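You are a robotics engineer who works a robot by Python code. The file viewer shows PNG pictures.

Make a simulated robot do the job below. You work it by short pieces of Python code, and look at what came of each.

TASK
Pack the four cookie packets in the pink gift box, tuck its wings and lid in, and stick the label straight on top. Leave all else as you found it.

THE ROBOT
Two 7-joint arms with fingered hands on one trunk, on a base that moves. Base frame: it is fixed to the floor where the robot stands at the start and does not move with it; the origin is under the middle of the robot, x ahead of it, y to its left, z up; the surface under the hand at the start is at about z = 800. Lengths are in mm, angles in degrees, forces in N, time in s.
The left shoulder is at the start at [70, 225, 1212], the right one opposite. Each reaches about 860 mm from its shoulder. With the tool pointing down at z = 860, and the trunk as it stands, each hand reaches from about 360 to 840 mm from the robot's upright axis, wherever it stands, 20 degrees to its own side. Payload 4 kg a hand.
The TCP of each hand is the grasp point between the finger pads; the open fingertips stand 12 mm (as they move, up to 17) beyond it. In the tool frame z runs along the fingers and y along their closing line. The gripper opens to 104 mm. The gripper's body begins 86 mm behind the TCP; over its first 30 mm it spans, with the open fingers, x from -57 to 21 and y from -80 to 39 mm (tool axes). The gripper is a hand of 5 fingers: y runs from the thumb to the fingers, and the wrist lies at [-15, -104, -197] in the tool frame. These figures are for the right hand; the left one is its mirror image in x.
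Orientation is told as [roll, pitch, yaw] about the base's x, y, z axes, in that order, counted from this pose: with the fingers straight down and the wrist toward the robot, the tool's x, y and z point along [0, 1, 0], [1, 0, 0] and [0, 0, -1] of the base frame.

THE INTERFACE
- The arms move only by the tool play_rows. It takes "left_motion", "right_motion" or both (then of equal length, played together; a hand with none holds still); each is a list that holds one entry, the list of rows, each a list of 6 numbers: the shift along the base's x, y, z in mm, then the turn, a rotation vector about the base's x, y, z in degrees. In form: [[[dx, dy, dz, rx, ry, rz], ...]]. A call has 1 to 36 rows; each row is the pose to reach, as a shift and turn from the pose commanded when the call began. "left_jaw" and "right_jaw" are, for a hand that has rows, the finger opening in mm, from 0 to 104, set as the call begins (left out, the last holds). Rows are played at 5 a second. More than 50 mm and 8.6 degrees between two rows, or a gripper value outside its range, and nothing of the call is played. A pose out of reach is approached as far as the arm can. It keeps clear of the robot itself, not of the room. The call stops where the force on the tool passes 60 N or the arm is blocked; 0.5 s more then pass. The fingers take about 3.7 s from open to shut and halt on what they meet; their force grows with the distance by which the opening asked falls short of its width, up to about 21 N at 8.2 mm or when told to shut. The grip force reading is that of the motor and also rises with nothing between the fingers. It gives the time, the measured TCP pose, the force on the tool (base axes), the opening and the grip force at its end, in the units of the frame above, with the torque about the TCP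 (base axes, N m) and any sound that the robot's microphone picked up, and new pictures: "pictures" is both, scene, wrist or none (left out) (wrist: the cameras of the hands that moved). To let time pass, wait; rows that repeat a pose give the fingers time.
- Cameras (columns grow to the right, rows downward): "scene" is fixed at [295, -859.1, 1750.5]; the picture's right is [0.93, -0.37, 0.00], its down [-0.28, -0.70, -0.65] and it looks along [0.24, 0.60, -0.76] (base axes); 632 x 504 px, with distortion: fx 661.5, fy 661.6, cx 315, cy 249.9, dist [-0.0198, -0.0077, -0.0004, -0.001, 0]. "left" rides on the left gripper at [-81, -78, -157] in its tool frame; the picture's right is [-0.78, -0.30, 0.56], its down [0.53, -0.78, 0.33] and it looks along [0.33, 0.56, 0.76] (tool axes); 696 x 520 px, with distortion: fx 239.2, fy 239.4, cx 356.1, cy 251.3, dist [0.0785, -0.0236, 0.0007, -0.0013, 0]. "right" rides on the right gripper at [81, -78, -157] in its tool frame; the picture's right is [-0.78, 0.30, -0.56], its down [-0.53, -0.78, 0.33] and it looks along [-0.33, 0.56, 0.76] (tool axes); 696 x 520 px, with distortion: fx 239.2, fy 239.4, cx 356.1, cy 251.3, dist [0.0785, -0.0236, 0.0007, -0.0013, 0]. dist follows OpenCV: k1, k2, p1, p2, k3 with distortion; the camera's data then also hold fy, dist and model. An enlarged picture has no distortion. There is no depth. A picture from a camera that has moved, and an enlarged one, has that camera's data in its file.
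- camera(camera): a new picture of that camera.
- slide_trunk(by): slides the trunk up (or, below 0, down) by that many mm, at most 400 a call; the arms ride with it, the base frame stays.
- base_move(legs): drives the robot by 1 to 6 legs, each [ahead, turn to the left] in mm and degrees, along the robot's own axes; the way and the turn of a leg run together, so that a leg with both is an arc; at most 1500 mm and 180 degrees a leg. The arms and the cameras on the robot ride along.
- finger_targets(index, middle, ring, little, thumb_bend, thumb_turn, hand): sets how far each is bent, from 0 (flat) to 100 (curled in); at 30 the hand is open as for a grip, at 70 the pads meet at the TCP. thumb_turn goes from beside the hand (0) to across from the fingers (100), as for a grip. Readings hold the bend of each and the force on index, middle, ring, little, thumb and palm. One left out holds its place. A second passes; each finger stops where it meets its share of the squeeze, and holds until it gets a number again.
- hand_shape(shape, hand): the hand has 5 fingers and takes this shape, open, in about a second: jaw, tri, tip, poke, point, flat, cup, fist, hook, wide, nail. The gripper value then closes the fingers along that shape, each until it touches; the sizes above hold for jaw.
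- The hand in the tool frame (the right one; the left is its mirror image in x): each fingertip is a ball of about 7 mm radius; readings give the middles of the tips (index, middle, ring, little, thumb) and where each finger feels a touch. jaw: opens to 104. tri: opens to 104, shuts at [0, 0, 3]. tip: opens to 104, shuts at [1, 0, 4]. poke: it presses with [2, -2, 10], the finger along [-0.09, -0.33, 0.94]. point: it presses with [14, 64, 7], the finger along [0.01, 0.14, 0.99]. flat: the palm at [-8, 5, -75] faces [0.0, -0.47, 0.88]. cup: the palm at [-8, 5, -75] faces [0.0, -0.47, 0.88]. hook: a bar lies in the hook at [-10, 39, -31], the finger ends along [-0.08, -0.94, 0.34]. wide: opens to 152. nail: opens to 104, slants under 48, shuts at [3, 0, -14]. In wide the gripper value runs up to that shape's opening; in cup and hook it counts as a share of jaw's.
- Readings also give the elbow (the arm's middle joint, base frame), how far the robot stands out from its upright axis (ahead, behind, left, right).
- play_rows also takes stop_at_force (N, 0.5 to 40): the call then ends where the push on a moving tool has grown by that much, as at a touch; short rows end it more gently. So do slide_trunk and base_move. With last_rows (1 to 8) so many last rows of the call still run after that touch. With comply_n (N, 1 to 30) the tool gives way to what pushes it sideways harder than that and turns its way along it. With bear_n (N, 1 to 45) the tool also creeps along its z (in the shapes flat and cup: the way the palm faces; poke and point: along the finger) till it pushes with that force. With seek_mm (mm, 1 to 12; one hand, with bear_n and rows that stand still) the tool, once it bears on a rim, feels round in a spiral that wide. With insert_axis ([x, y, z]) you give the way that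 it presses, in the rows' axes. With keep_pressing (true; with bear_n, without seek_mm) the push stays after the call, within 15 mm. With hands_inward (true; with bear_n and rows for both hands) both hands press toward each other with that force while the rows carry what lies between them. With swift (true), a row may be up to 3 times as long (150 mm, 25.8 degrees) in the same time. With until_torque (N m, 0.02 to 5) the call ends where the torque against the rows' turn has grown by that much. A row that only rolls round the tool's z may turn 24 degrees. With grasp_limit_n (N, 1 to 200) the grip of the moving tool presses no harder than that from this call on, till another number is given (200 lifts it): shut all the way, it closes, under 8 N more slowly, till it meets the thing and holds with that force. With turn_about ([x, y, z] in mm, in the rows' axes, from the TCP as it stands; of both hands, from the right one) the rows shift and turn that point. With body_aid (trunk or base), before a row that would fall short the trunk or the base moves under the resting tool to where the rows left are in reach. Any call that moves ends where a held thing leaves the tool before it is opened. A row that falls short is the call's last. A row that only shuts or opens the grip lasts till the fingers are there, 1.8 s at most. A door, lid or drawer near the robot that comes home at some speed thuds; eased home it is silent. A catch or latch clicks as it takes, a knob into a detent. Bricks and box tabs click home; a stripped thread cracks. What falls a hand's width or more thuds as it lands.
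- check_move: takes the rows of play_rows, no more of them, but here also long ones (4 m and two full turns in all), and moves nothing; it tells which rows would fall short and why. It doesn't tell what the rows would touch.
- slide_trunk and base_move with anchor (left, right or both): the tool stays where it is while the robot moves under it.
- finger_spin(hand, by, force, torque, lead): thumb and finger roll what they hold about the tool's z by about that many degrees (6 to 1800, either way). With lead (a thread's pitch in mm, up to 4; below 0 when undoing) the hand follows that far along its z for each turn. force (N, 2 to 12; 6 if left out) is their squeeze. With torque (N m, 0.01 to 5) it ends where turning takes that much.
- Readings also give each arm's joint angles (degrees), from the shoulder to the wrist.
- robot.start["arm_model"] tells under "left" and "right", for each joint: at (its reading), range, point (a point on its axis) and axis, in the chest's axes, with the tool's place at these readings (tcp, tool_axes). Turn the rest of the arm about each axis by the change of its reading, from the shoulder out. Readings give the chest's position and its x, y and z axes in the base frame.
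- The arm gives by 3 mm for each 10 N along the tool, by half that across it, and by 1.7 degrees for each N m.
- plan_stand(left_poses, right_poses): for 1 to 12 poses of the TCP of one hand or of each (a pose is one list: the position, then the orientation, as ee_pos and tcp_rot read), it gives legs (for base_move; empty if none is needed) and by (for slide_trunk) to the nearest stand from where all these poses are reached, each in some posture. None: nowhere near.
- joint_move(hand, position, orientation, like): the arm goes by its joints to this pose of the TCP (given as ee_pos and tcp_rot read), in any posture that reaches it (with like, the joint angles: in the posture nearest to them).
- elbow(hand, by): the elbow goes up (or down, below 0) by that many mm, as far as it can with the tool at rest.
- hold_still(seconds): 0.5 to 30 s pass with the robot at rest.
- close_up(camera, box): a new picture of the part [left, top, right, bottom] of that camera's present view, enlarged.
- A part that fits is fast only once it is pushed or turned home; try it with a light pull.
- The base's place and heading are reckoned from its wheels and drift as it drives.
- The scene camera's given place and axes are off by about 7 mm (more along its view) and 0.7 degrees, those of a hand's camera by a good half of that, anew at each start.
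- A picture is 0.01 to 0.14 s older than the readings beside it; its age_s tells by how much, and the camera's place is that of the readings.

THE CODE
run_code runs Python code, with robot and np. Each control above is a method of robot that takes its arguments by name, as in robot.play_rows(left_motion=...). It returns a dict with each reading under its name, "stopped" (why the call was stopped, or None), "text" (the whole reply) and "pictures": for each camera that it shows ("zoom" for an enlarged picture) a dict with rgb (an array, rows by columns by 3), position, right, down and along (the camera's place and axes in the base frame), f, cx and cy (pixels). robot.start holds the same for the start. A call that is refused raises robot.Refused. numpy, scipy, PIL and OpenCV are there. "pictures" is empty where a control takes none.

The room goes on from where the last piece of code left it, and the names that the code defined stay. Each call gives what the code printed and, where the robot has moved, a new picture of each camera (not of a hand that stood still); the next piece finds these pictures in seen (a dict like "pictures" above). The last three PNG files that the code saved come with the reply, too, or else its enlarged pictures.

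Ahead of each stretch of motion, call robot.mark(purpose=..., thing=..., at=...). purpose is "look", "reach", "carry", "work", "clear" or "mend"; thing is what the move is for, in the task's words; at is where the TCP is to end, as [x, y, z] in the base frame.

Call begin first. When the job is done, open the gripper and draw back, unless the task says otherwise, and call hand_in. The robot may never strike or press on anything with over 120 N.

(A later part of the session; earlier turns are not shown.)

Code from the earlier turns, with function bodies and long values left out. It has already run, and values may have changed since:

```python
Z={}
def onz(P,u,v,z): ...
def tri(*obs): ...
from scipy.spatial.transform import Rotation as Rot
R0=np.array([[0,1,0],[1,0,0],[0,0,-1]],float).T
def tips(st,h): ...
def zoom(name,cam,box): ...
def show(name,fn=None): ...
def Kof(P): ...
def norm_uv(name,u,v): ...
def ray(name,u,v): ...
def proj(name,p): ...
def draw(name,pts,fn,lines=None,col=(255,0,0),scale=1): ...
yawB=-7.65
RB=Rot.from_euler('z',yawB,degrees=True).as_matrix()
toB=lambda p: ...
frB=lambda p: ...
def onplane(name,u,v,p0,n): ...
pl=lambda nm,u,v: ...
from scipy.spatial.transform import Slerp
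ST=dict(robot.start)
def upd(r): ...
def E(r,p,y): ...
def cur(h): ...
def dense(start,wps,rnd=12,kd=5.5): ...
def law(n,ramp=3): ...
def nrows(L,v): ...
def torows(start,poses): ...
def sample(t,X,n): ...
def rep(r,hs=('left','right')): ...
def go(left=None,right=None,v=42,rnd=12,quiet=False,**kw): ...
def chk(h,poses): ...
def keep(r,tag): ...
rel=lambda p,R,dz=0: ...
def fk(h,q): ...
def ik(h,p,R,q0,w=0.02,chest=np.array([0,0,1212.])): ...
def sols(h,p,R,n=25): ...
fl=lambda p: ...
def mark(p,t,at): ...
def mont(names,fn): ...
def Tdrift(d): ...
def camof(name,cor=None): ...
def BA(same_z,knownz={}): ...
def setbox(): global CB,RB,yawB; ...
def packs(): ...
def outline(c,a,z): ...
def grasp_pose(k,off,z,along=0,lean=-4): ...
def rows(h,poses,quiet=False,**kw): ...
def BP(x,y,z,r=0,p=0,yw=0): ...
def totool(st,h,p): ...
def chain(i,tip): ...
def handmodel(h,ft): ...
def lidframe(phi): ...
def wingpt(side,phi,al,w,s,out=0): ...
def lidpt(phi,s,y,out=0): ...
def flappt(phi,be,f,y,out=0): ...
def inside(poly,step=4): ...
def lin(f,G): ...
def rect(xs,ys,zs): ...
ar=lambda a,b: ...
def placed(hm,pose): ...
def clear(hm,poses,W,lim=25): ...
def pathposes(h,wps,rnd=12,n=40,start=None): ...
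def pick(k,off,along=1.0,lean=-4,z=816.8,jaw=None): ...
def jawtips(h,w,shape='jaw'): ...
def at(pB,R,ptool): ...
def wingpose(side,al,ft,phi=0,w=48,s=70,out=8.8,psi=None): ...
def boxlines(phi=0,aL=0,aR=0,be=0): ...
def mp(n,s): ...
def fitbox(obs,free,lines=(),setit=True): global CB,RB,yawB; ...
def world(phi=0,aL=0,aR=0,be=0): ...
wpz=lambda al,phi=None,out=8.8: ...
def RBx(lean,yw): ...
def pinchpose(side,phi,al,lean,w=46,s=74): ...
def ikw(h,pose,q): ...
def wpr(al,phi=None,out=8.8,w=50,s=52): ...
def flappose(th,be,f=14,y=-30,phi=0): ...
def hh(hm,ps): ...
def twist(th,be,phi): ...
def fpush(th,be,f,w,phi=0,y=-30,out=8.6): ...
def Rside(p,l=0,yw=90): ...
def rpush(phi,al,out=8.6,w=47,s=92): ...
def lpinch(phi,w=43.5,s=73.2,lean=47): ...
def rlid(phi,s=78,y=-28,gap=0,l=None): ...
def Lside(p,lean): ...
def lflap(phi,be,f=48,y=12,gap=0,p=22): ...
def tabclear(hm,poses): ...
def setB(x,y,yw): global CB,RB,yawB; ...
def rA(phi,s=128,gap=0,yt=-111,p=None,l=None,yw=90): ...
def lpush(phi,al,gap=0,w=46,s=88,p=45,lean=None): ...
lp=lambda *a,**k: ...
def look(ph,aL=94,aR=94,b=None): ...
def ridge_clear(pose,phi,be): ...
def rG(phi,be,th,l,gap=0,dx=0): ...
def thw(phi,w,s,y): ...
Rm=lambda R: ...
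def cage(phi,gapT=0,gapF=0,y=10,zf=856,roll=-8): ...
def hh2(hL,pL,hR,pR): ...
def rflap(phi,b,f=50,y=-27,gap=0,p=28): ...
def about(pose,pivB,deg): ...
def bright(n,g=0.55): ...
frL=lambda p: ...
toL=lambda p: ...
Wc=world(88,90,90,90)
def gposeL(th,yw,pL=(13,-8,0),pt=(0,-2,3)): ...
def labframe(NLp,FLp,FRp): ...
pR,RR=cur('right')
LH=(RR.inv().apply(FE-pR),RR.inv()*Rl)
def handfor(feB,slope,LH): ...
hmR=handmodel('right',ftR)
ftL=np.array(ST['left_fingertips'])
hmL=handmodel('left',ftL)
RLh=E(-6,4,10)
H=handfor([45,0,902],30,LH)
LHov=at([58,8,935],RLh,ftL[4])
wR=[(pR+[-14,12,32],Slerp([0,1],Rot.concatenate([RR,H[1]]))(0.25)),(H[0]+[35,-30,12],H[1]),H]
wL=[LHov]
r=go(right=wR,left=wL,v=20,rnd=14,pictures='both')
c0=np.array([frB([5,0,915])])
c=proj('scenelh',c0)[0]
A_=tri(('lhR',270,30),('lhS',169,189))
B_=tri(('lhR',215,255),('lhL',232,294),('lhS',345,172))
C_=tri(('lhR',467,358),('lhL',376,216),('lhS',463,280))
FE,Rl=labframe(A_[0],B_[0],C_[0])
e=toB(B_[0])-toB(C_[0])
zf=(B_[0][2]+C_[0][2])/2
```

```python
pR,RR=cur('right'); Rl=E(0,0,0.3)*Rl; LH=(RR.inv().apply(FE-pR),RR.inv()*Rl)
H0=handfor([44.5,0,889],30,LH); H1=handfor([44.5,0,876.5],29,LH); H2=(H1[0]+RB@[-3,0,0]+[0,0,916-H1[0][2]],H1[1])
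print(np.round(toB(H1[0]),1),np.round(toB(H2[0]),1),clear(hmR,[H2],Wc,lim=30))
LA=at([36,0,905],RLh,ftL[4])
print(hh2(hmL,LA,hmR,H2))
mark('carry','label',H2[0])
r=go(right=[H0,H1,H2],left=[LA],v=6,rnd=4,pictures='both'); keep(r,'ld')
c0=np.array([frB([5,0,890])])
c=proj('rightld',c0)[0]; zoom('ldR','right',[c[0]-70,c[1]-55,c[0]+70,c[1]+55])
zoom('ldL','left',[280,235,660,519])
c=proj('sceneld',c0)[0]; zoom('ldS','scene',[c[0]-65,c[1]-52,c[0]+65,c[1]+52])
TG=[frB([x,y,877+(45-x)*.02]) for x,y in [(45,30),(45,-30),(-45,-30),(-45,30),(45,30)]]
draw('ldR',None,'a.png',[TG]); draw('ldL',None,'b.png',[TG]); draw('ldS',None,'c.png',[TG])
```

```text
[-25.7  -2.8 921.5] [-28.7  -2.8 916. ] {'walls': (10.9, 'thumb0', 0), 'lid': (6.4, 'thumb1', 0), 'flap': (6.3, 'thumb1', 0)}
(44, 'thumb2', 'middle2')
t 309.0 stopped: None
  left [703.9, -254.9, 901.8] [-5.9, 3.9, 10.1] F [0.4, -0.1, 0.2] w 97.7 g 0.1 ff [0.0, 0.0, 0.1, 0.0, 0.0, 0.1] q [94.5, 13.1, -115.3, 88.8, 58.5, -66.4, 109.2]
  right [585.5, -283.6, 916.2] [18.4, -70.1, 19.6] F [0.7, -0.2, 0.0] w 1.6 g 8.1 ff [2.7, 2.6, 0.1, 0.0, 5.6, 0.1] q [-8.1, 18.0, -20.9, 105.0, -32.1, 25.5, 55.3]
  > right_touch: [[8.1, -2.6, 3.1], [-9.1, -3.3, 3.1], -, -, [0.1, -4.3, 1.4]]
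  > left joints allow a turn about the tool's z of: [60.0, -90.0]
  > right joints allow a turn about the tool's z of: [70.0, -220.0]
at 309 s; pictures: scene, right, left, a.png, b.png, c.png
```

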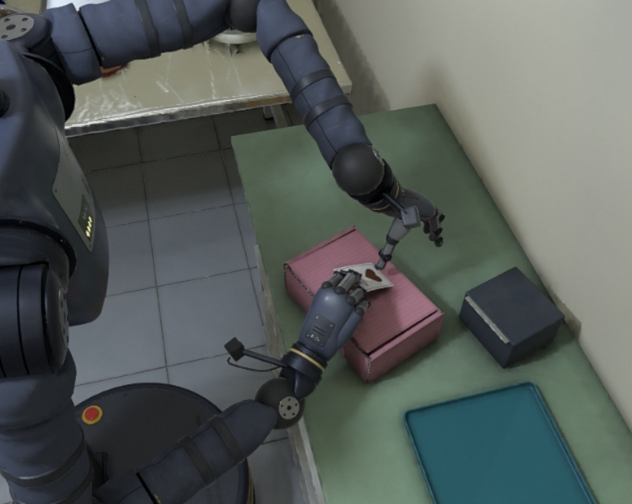

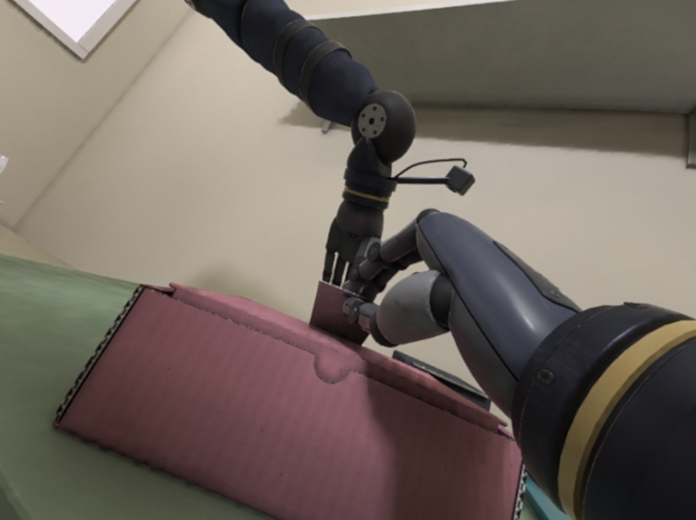

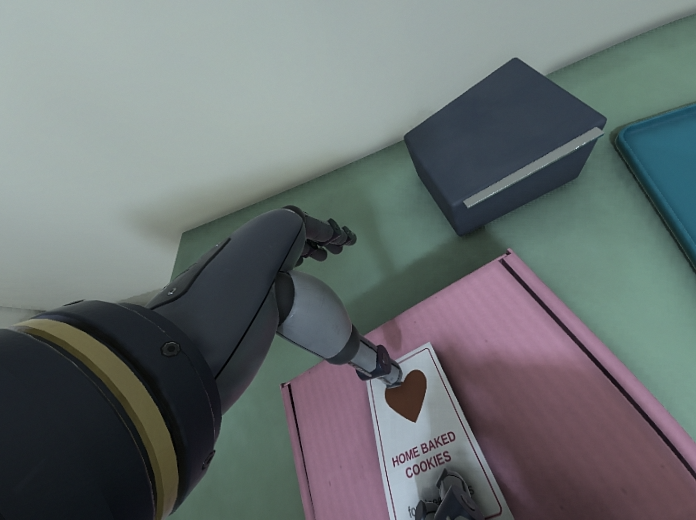

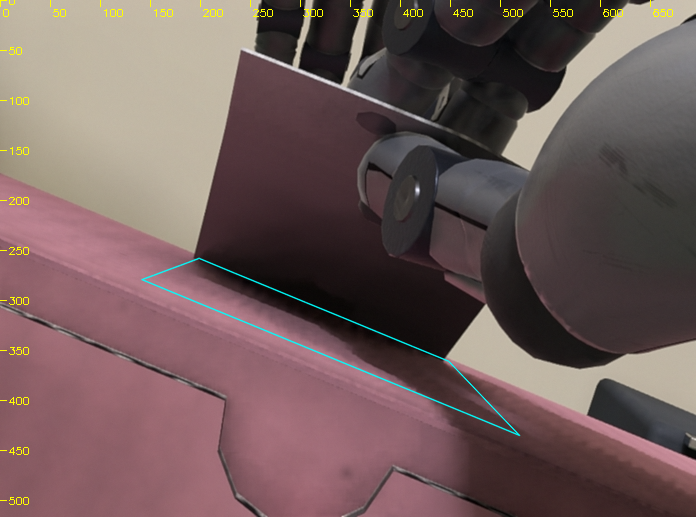

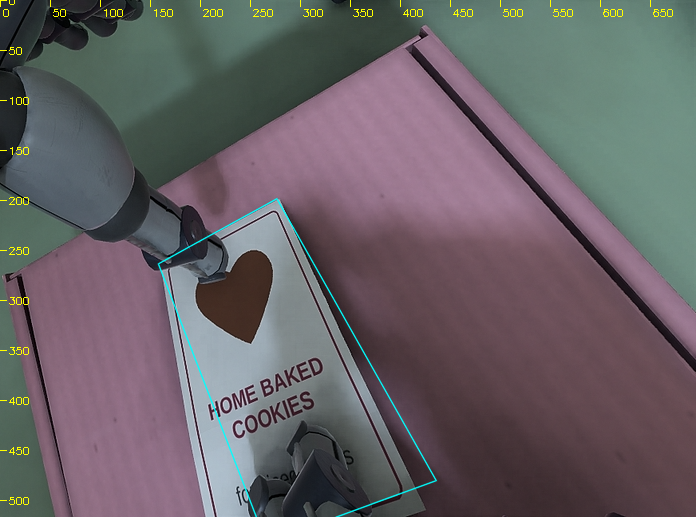

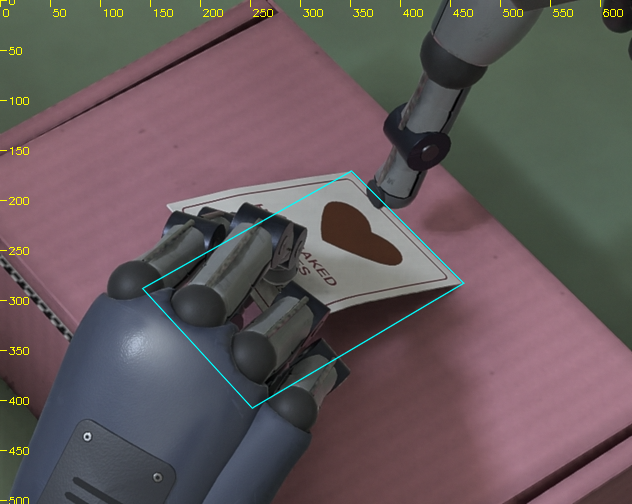

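```python
print(np.round(toB(tri(('ldR',241,48),('ldS',167,206))[0]),1),np.round(toB(tips(ST,'left'))[4],1))
pL,RLc=cur('left')
mark('work','label',pL+[0,0,-22])
d=RB@[1.0,1.5,0]
rw=[[d[0]/2,d[1]/2,-4,0,0,0]]+[[d[0],d[1],-8,0,0,0]]*8
r=upd(robot.play_rows(left_motion=[[fl(x) for x in rw]],bear_n=6,keep_pressing=True,pictures='both')); rep(r); keep(r,'lq')
print(np.round(toB(tips(ST,'left'))[4],1))
def look(tag,zc=890):
    c0=np.array([frB([5,0,zc])])
    for h,fn,hw in (('right','a.png',(70,55)),('left','b.png',(150,112)),('scene','c.png',(65,52))):
        if h+tag not in Z: keep(robot.camera(camera=h),tag)
        c=proj(h+tag,c0)[0]; Wd,Ht=Z[h+tag]['rgb'].shape[1::-1]
        c=np.clip(c,np.array(hw)+1,np.array([Wd,Ht])-hw-1)
        zoom(tag+h[0].upper(),h,[c[0]-hw[0],c[1]-hw[1],c[0]+hw[0],c[1]+hw[1]]); draw(tag+h[0].upper(),None,fn,[TG])
look('lq')
```

```text
[-35.6  30.7 916. ] [ 35.9   0.3 904.3]
t 311.3 stopped: None
  left [703.9, -256.0, 879.4] [-6.1, 4.4, 10.0] F [-0.2, 0.7, 4.8] w 102.2 g 0.1 ff [0.0, 0.0, 0.0, 0.0, 4.9, 0.1] q [91.7, 12.7, -115.8, 87.1, 56.6, -65.1, 109.7]
  right [585.6, -283.3, 916.3] [18.5, -70.3, 19.5] F [1.0, -0.2, -2.0] w 1.4 g 8.3 ff [2.9, 2.1, 0.1, 0.0, 5.8, 0.0] q [-8.0, 18.0, -20.9, 104.9, -32.1, 25.4, 55.3]
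  > left_mean force: [0.27, 0.1, 2.14]
  > left_still pressing with: 6
  > left_touch: [-, -, -, -, [-0.5, -60.6, 6.9]]
  > right_mean force: [0.57, 0.1, -0.61]
  > right_touch: [[8.5, -3.2, 2.3], [-7.9, -4.6, 1.1], -, -, [-1.7, -3.7, 3.0]]
  > left joints allow a turn about the tool's z of: [60.0, -90.0]
[ 34.6  -0.8 882.9]
at 311 s; pictures: scene, left, a.png, b.png, c.png
```

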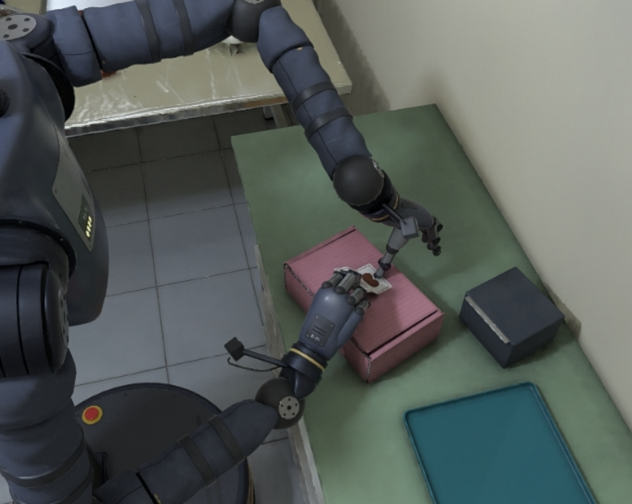

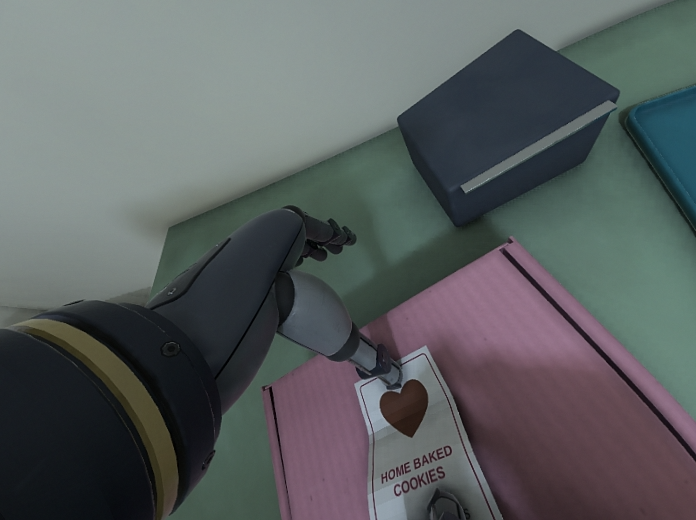

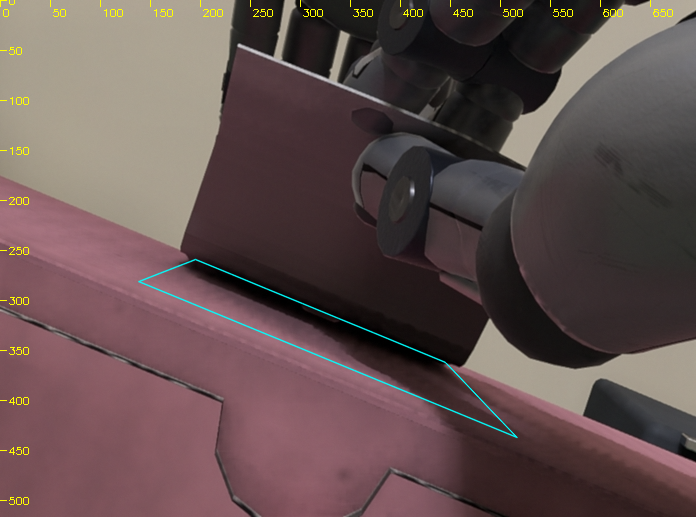

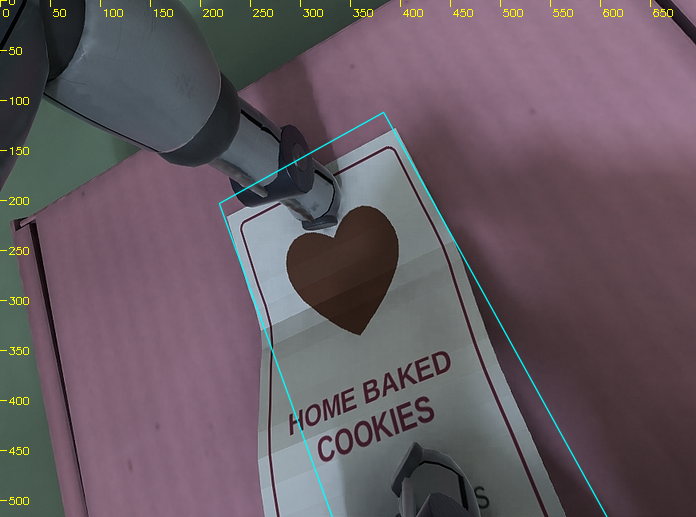

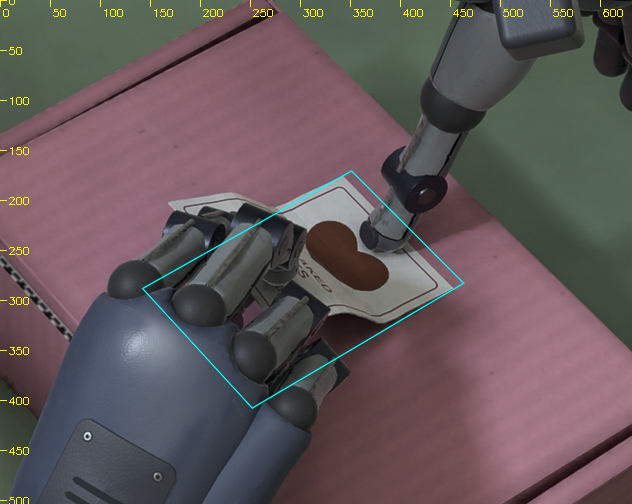

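```python
pR,RR=cur('right')
steps=[(0,0),(0,0.5),(-3,1.5),(-10,2.5),(-21,3.5),(-35,5),(-49,6.5),(-60,7.5),(-66,8)]
ps=[(pR+RB@[a,0,0]+[0,0,b],RR) for a,b in steps]
print(clear(handmodel('right',jawtips('right',14,'tri')),ps[2:],Wc,lim=20))
mark('clear','label',ps[-1][0])
r=rows('right',ps,right_jaw=13,pictures='both'); keep(r,'lr'); rep(r,['left'])
look('lr',880)
```

```text
{'walls': (10.2, 'thumb1', 0), 'lid': (5.4, 'thumb1', 0), 'flap': (5.5, 'thumb1', 0)}
t 315.2 stopped: None
  right [521.1, -299.9, 924.2] [18.4, -70.3, 19.4] F [0.1, 0.2, -0.1] w 11.7 g 0.1 ff [0.0, 0.1, 0.0, 0.0, 0.7, 0.0] q [-19.8, 21.7, -16.7, 114.3, -30.2, 27.5, 53.2]
  > left_still pressing with: 6
  > left_touch: [-, -, -, -, [4.7, -63.6, 6.9]]
  > right_touch: [-, -, -, -, [-0.4, -9.1, 3.2]]
  > right joints allow a turn about the tool's z of: [80.0, -210.0]
t 315.2 stopped: None
  left [702.7, -257.1, 878.5] [-6.1, 4.5, 10.0] F [-0.6, -0.9, 6.3] w 95.0 g 0.0 ff [0.0, 0.1, 0.0, 0.1, 6.4, 0.0] q [91.3, 12.6, -115.6, 86.9, 56.6, -65.0, 109.6]
  > left_still pressing with: 6
  > left_touch: [-, -, -, -, [4.7, -63.6, 6.9]]
  > right_touch: [-, -, -, -, [-0.4, -9.1, 3.2]]
  > right joints allow a turn about the tool's z of: [80.0, -210.0]
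at 317 s; pictures: scene, right, left, a.png, b.png, c.png
```

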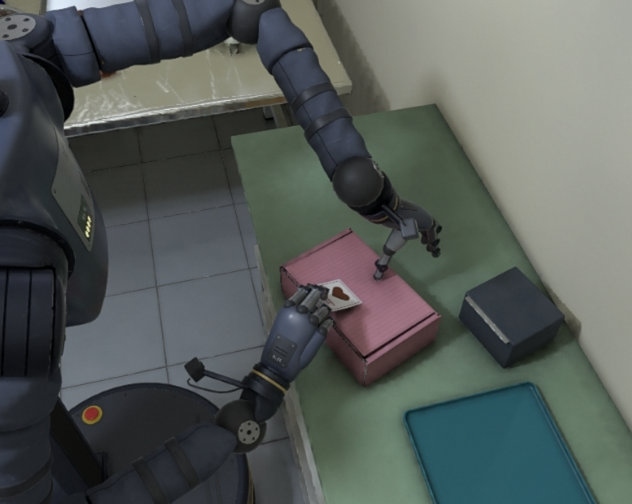

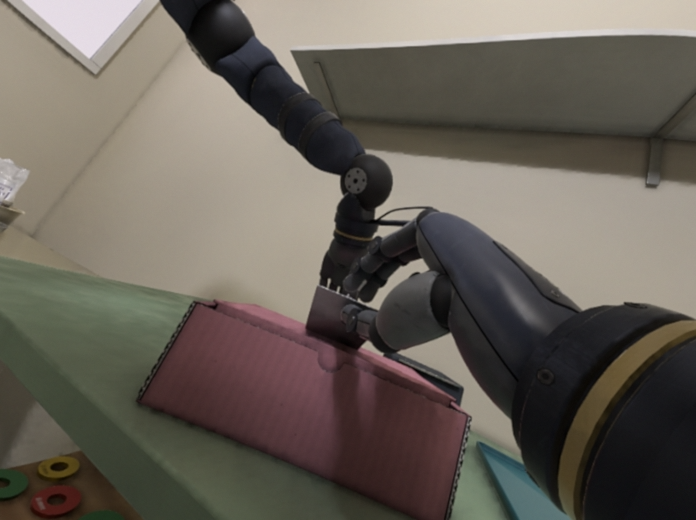

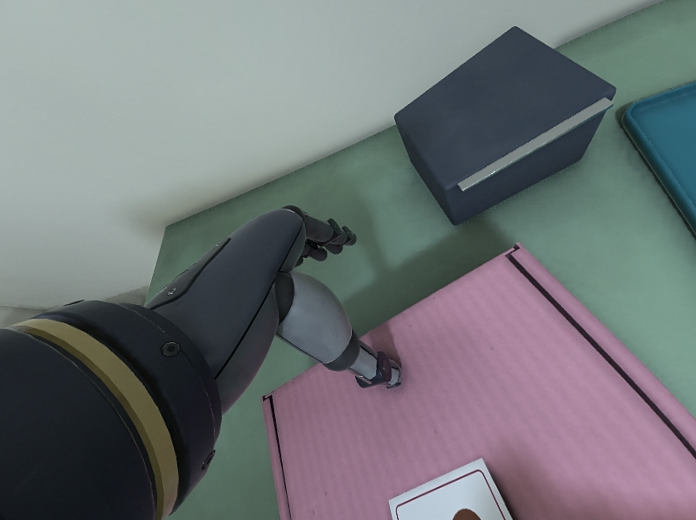

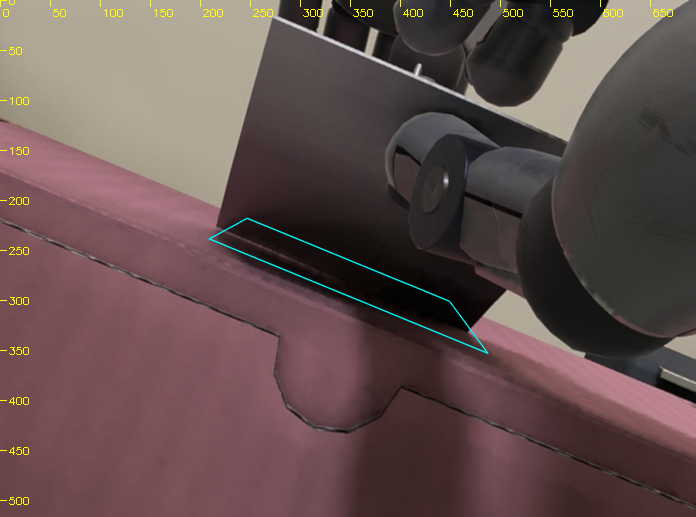

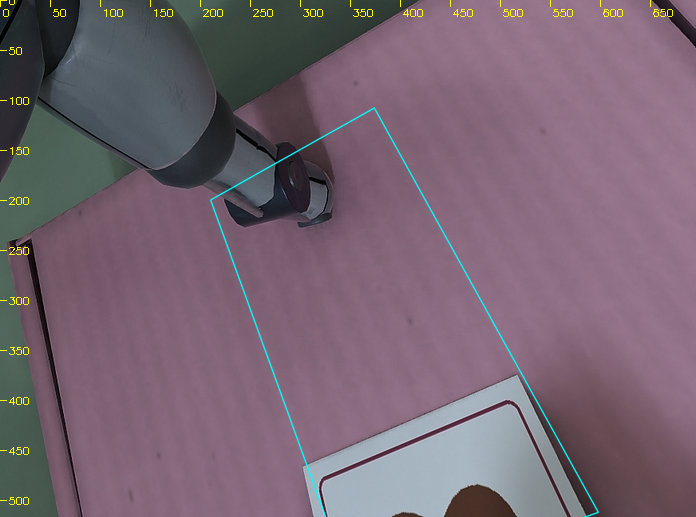

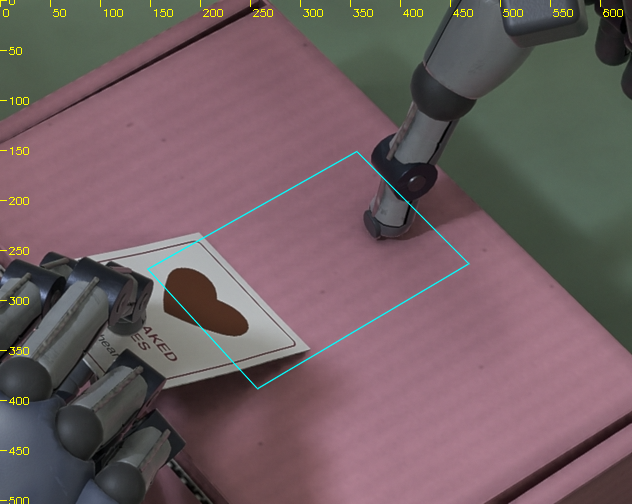

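```python
print(r['text'])
c=proj('rightlr',tips(ST,'right')[4:5])[0]; zoom('t1','right',[c[0]-35,c[1]-32,c[0]+35,c[1]+22])
c=proj('scenelr',tips(ST,'right')[4:5])[0]; zoom('t2','scene',[c[0]-35,c[1]-35,c[0]+50,c[1]+33])
zoom('t3','scene',[270,210,460,385])
mont([bright('t1',.6)],'a.png'); mont([bright('t2',.7)],'b.png'); show('t3','c.png')
```

```text
t: 315.2
left_ee_pos: [702.7, -257.1, 878.5]
left_tcp_rot: [-6.1, 4.5, 10.0]
left_wrist_force: [-0.6, -0.9, 6.3]
left_still pressing with: 6
left_moment: [-0.05, 0.39, 0.05]
left_gripper_width: 95.0
left_grip_force: 0.0
left_shape: jaw
left_bend: [31.0, 30.0, 30.0, 32.0, 38.0, 97.0]
left_finger forces: [0.0, 0.1, 0.0, 0.1, 6.4, 0.0]
left_fingertips: [[-6.4, 57.4, 3.2], [10.7, 58.4, 3.8], [28.2, 59.0, -0.3], [43.2, 56.1, -18.0], [0.2, -60.0, 1.1]]
left_touch: [-, -, -, -, [4.7, -63.6, 6.9]]
left_joint angles: [91.3, 12.6, -115.6, 86.9, 56.6, -65.0, 109.6]
left_elbow: [548.9, 37.8, 1211.7]
right_ee_pos: [521.1, -299.9, 924.2]
right_tcp_rot: [18.4, -70.3, 19.4]
right_wrist_force: [0.1, 0.2, -0.1]
right_moment: [0.0, -0.01, 0.0]
right_gripper_width: 11.7
right_grip_force: 0.1
right_shape: tri
right_bend: [70.0, 70.0, 100.0, 100.0, 62.0, 100.0]
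right_finger forces: [0.0, 0.1, 0.0, 0.0, 0.7, 0.0]
right_fingertips: [[7.8, 7.9, 2.7], [-8.6, 6.8, 3.3], [-24.3, -4.0, -65.8], [-36.7, -4.9, -70.7], [1.0, -16.6, 2.2]]
right_touch: [-, -, -, -, [-0.4, -9.1, 3.2]]
right_joint angles: [-19.8, 21.7, -16.7, 114.3, -30.2, 27.5, 53.2]
right_elbow: [53.4, -515.5, 913.7]
right joints allow a turn about the tool's z of: [80.0, -210.0]
trunk travel left (down, up): [-707.0, 233.0]
robot x, y, heading: [115.7, -181.1, -8.3]
stands out: [663.0, 270.0, 353.0, 412.0]
chest position: [116.6, -182.2, 1211.0]
chest axes: [[0.99, -0.1414, 0.0008], [0.1413, 0.99, 0.0002], [-0.0008, -0.0001, 1.0]]
at 320 s; pictures: a.png, b.png, c.png
```

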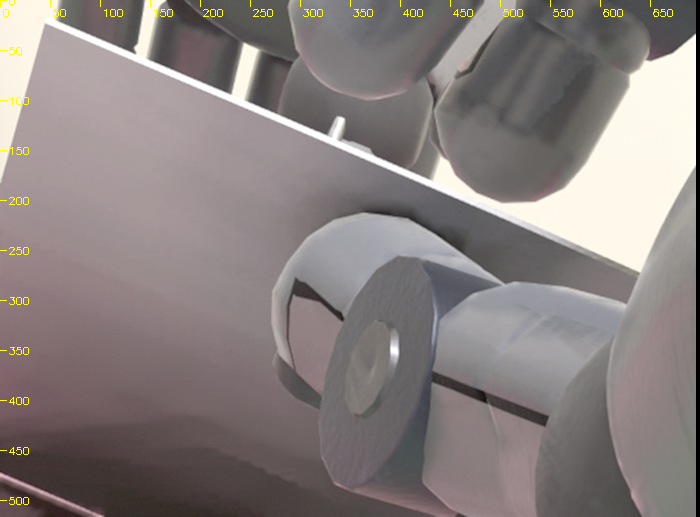

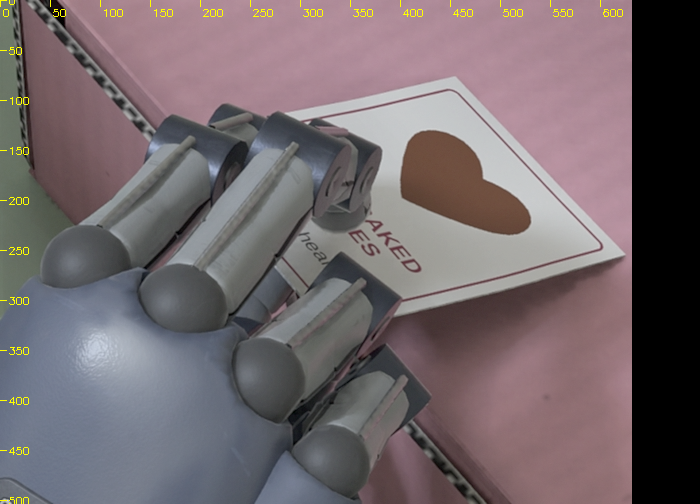

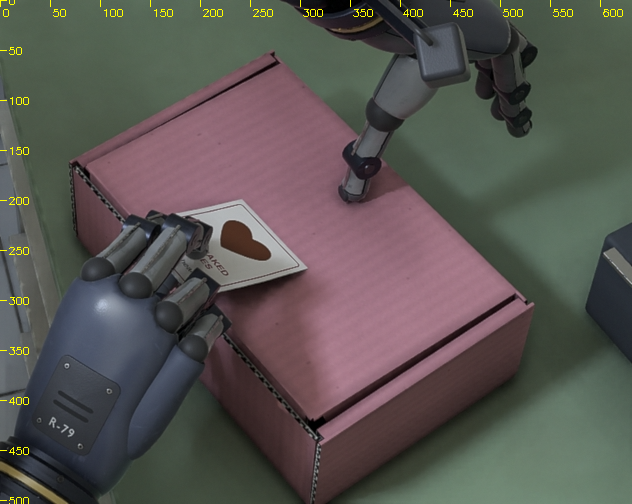

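```python
obs=[('FLo','t3',69,163),('BLo','t3',273,50),('BRo','t3',534,303),('FRo','t3',319,441),('BLo','leftlr',262,397),('BRo','leftlr',518,242)]
s=fitbox(obs,['x','y','yaw'])
B_=tri(('lrL',303,467),('lrS',199,233),('lrR',217,228)); C_=tri(('lrL',518,375),('lrS',311,349),('lrR',467,333))
for x in (B_,C_): print(np.round(toB(x[0]),1),x[1])
print(np.round(toB(tips(ST,'right')),1),np.round(toB(tips(ST,'left'))[4],1))
```

```text
{'x': 603.1, 'y': -277.9, 'yaw': 14.4, 'phi': 59.0, 'aL': 92.0, 'aR': 102.1, 'be': 106.5} [1.3 0.3 0.8 1.9 0.8 0.3]
[-12.4  33.3 878.5] [0.6 0.8 0.3]
[-12.1 -26.5 878.3] [0.7 0.7 0.1]
[[ -82.9    7.4  931.6]
 [ -76.5   -7.4  928.6]
 [-133.8  -49.3  938.9]
 [-133.6  -62.7  938.3]
 [ -89.     0.3  908. ]] [ 41.9   0.1 882.1]
at 320 s; pictures: none, as the robot has not moved
```

```python
Wc=world(88,90,90,90)
TG=[frB([x,y,877+(45-x)*.02]) for x,y in [(45,30),(45,-30),(-45,-30),(-45,30),(45,30)]]
pR,RR=cur('right'); pL,RLc=cur('left')
tgt=pR+RB@[54,-3.4,0]+[0,0,9]
mark('mend','label',tgt)
lp=[(pL+[0,0,z],RLc) for z in (6,18,32,42,46)]
r=upd(robot.play_rows(left_motion=[torows(cur('left'),lp)],right_motion=[[[0]*6]*5],right_jaw=0)); rep(r)
if r['right_gripper_width']<4 and min(r['right_finger forces'][0],r['right_finger forces'][4])>1:
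    r=go(right=[(pR+RB@[6,0,0]+[0,0,8],RR),(tgt,RR)],v=14,rnd=5,pictures='both'); keep(r,'m1'); print(r['right_fingertips'])
    look('m1',895)
```

```text
t 322.6 stopped: None
  left [704.0, -255.7, 920.5] [-6.0, 4.1, 9.9] F [0.1, 0.5, 0.0] w 99.7 g 0.0 ff [0.0, 0.0, 0.1, 0.1, 0.0, 0.0] q [96.0, 13.9, -113.8, 89.9, 60.1, -67.8, 107.9]
  right [521.0, -300.8, 923.5] [18.5, -70.2, 19.4] F [-0.1, -0.2, 0.2] w 0.0 g 8.3 ff [3.2, 3.5, 0.0, 0.1, 5.8, 0.0] q [-20.0, 21.7, -16.7, 114.7, -30.2, 27.3, 53.2]
  > right_touch: [[9.1, -2.3, 2.1], [-6.9, -4.2, 2.8], -, -, [-0.2, -3.7, 2.7]]
  > left joints allow a turn about the tool's z of: [60.0, -100.0]
  > right joints allow a turn about the tool's z of: [80.0, -210.0]
t 324.5 stopped: None
  right [573.4, -288.3, 933.7] [18.6, -70.2, 19.3] F [-0.5, -0.2, -0.1] w 0.0 g 8.3 ff [3.2, 3.7, 0.0, 0.0, 6.1, 0.0] q [-9.5, 21.0, -21.1, 109.7, -30.5, 22.7, 55.8]
  > right_touch: [[8.7, -3.2, 2.0], [-6.0, -4.0, 2.6], -, -, [0.8, -3.8, 2.2]]
  > right joints allow a turn about the tool's z of: [70.0, -220.0]
[[8.7, 1.6, 4.1], [-7.8, 0.8, 3.5], [-24.4, -4.5, -65.1], [-37.3, -6.1, -70.0], [0.6, -9.9, 2.6]]
at 325 s; pictures: scene, right, left, a.png, b.png, c.png
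```

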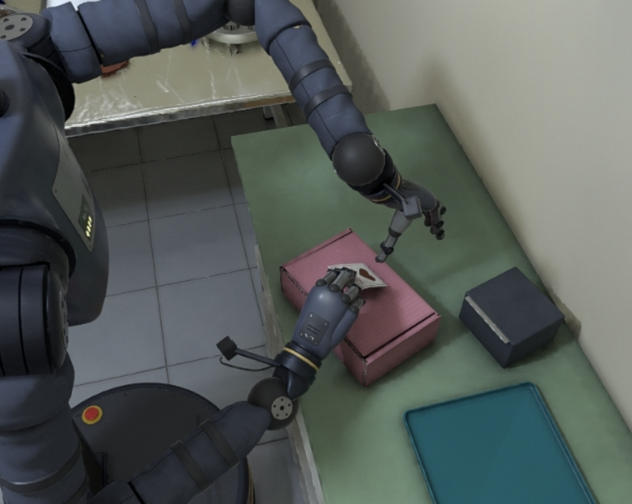

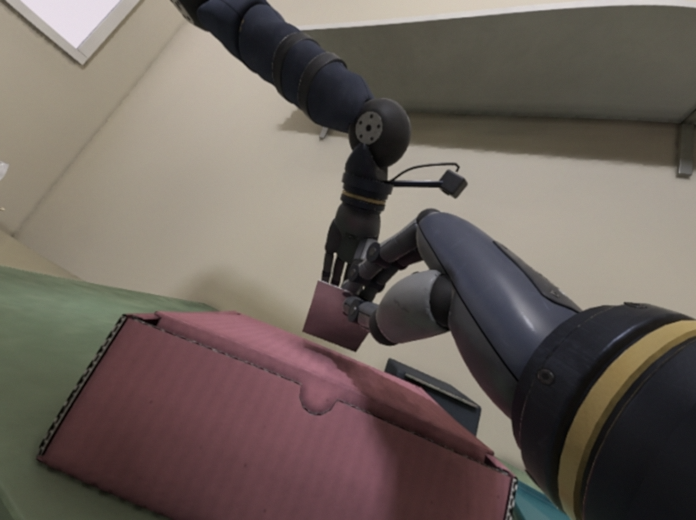

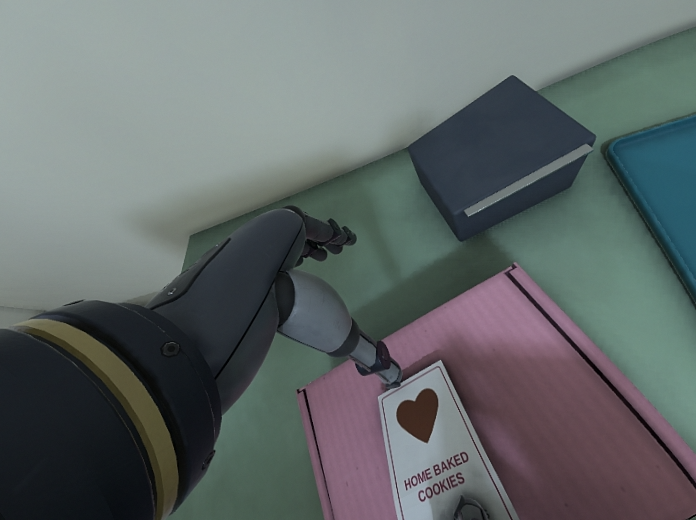

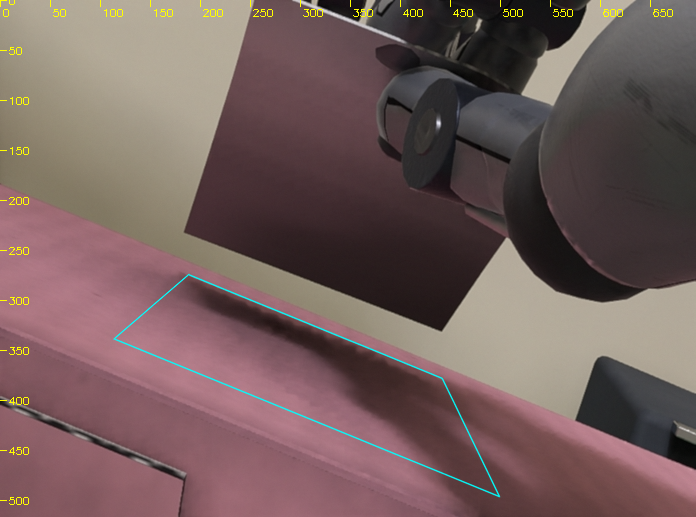

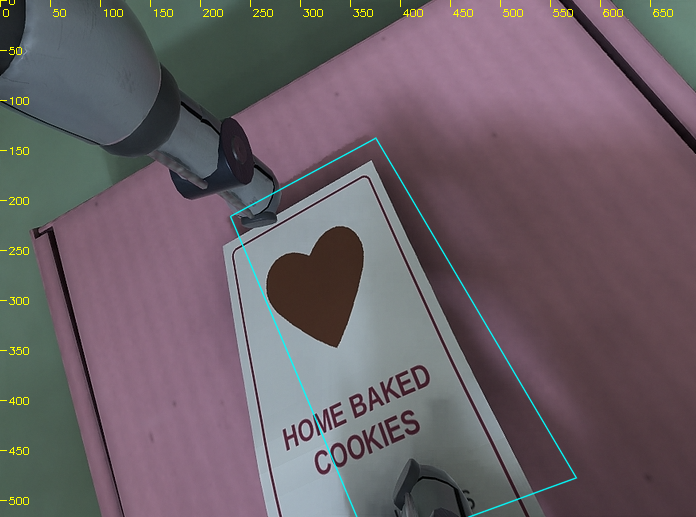

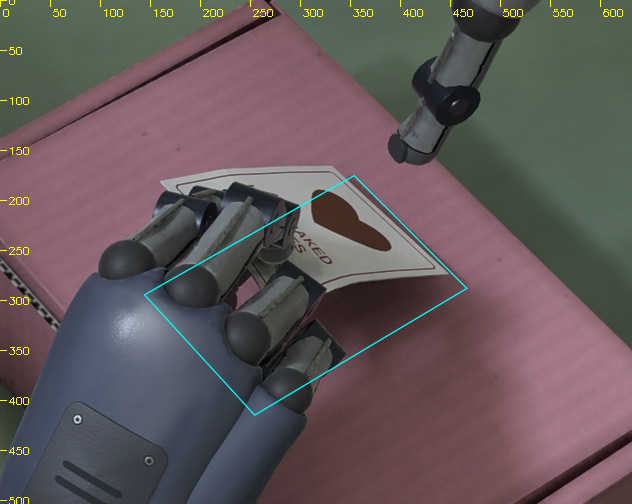

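```python
A_=tri(('rightm1',318,281),('m1S',160,181)); B_=tri(('m1R',184,231),('m1L',223,246),('m1S',332,166)); C_=tri(('m1R',442,331),('m1L',371,161),('m1S',448,274))
for x in (A_,B_,C_): print(np.round(toB(x[0]),1),x[1])
FE,Rl=labframe(A_[0],B_[0],C_[0]); print(np.round(toB(FE),1),(E(0,0,-yawB)*Rl).as_euler('xyz',degrees=True))
e=toB(B_[0])-toB(C_[0]); print('far edge yaw',np.degrees(np.arctan2(-e[0],e[1])),'roll',np.degrees(e[2]/60))
pR,RR=cur('right'); LH=(RR.inv().apply(FE-pR),RR.inv()*Rl)
ftR=np.array(ST['right_fingertips']); hmR=handmodel('right',ftR)
PIN=np.array([0.7,-3.7,2.3]); pin=pR+(RR.as_matrix()@R0)@PIN; print('pinch',np.round(toB(pin),1),'in label',np.round(Rl.inv().apply(pin-FE),1))
fo=ftR.copy(); fo[4]=[1,-18,2.2]; hmRo=handmodel('right',fo)
for slp in (36,42,48,54,60):
  for h in (16,19,22):
    R=E(0,slp,yawB)*LH[1].inv(); P=at([-30,-1,877.3+h],R,PIN)
    print(slp,h,np.round(R.as_euler('xyz',degrees=True)),clear(hmR,[P],Wc,lim=12).get('lid'),clear(hmRo,[P],Wc,lim=12).get('lid'),hh2(hmL,at([22,0,883],RLh,ftL[4]),hmR,P),hh2(hmL,at([5,0,884],RLh,ftL[4]),hmR,P))
  print(np.round(ikw('right',P,np.array(ST['right_joint angles']))[0]))
```

```text
[-38.5  31.4 932.9] [0. 0.]
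[ 37.2  33.3 885.4] [0.7 0.2 0.7]
[ 39.  -26.2 886.3] [0.6 0.1 0.6]
[ 38.1   3.6 884.7] [-0.9 32.1  1.4]
far edge yaw 1.7563573838979554 roll -0.8055321071075886
pinch [-30.9  -1.3 929.6] in label [-82.4  -3.2   1.2]
36 16 [ 21. -66.  15.] (-8.8, 'thumb1', 0) (-8.6, 'thumb1', 0) (32, 'thumb2', 'middle2') (16, 'thumb2', 'middle2')
36 19 [ 21. -66.  15.] (-6.0, 'thumb1', 0) (-10.5, 'thumb1', 0) (32, 'thumb2', 'middle2') (16, 'thumb2', 'middle2')
36 22 [ 21. -66.  15.] (-3.1, 'thumb1', 0) (-8.7, 'thumb1', 0) (32, 'thumb1', 'middle2') (16, 'thumb2', 'middle2')
[-10.  19. -22. 106. -31.  21.  55.]
42 16 [ 21. -60.  15.] (-5.7, 'thumb1', 0) (-10.5, 'thumb1', 0) (31, 'thumb1', 'middle2') (15, 'thumb1', 'middle2')
42 19 [ 21. -60.  15.] (-2.7, 'thumb1', 0) (-8.7, 'thumb1', 0) (31, 'thumb1', 'middle2') (15, 'thumb1', 'middle2')
42 22 [ 21. -60.  15.] (0.2, 'thumb1', 0) (-6.0, 'thumb1', 0) (32, 'thumb1', 'middle2') (16, 'thumb2', 'middle2')
[ -8.  25. -26. 111. -30.  11.  60.]
48 16 [ 21. -54.  15.] (-3.4, 'thumb1', 0) (-8.6, 'thumb1', 0) (30, 'thumb1', 'middle1') (14, 'thumb1', 'middle1')
48 19 [ 21. -54.  15.] (-0.5, 'thumb1', 0) (-6.3, 'thumb1', 0) (30, 'thumb1', 'middle1') (14, 'thumb1', 'middle2')
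48 22 [ 21. -54.  15.] (2.4, 'thumb1', 0) (-3.5, 'thumb1', 0) (31, 'thumb1', 'middle2') (14, 'thumb1', 'middle2')
[ -4.  32. -33. 114. -25.   1.  62.]
54 16 [ 21. -48.  15.] (-1.1, 'thumb1', 0) (-6.0, 'thumb1', 0) (28, 'thumb1', 'middle1') (12, 'thumb1', 'middle1')
54 19 [ 21. -48.  15.] (1.9, 'thumb1', 0) (-3.2, 'thumb1', 0) (28, 'thumb1', 'middle1') (13, 'thumb1', 'middle1')
54 22 [ 21. -48.  15.] (4.9, 'thumb1', 0) (-0.4, 'thumb1', 0) (29, 'thumb1', 'middle1') (13, 'thumb1', 'middle2')
[  2.  37. -39. 117. -17.  -8.  61.]
60 16 [ 21. -42.  15.] (1.4, 'thumb1', 0) (-3.5, 'thumb2', 0) (26, 'thumb1', 'middle1') (10, 'thumb1', 'middle1')
60 19 [ 21. -42.  15.] (4.4, 'thumb1', 0) (-0.5, 'thumb2', 0) (26, 'thumb1', 'middle1') (11, 'thumb1', 'middle1')
60 22 [ 21. -42.  15.] (7.4, 'thumb1', 0) (2.5, 'thumb2', 0) (27, 'thumb1', 'middle1') (12, 'thumb1', 'middle1')
[  8.  41. -44. 119.  -7. -16.  58.]
at 325 s; pictures: none, as the robot has not moved
```

```python
Rl2=E(0,0,0.2)*Rl; LH=(RR.inv().apply(FE-pR),RR.inv()*Rl2)
Rs=lambda slp:E(0,slp,yawB)*LH[1].inv()
wR=[at([-25.5,-3.2,877.3+45],Rs(32),PIN),at([-29.5,-3.2,877.3+32],Rs(39),PIN),at([-31,-3.2,877.3+20.5],Rs(46),PIN)]
print(clear(hmR,pathposes('right',wR,rnd=3),Wc,lim=15))
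LA=at([26,-1,900],RLh,np.array(ST['left_fingertips'])[4])
mark('mend','label',wR[-1][0])
r=go(right=wR,left=[LA],v=12,rnd=3,pictures='both'); keep(r,'m2'); print(r['right_fingertips'])
print(np.round(toB(tips(ST,'right')),1),np.round(toB(tips(ST,'left'))[4],1))
look('m2',885)
```

```text
{'walls': (7.4, 'thumb1', 39), 'lid': (-0.0, 'thumb1', 39), 'flap': (2.2, 'thumb1', 39)}
t 326.9 stopped: None
  left [686.9, -262.1, 897.5] [-6.0, 4.1, 9.9] F [0.5, 0.8, 0.1] w 99.6 g 0.0 ff [0.0, 0.0, 0.0, 0.0, 0.1, 0.1] q [93.5, 12.8, -114.6, 91.5, 56.9, -68.5, 111.9]
  right [574.6, -290.8, 902.7] [21.1, -56.6, 14.8] F [0.1, 0.1, 0.4] w 0.0 g 8.3 ff [3.1, 3.2, 0.0, 0.1, 6.5, 0.0] q [-6.1, 29.3, -29.5, 113.6, -29.0, 4.5, 62.5]
  > right_touch: [[8.1, -3.0, 1.7], [-6.1, -3.5, 3.4], -, -, [1.1, -3.7, 3.4]]
  > left joints allow a turn about the tool's z of: [60.0, -100.0]
  > right joints allow a turn about the tool's z of: [70.0, -260.0]
[[8.7, 1.6, 4.1], [-7.8, 0.8, 3.5], [-24.4, -4.5, -65.1], [-37.3, -6.1, -70.0], [0.6, -9.9, 2.6]]
[[-29.4   4.1 903.7]
 [-25.3 -11.4 900. ]
 [-76.3 -52.  927.5]
 [-77.  -65.8 926.2]
 [-34.4  -4.  893.2]] [ 26.   -1.6 900.2]
at 327 s; pictures: scene, right, left, a.png, b.png, c.png
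```

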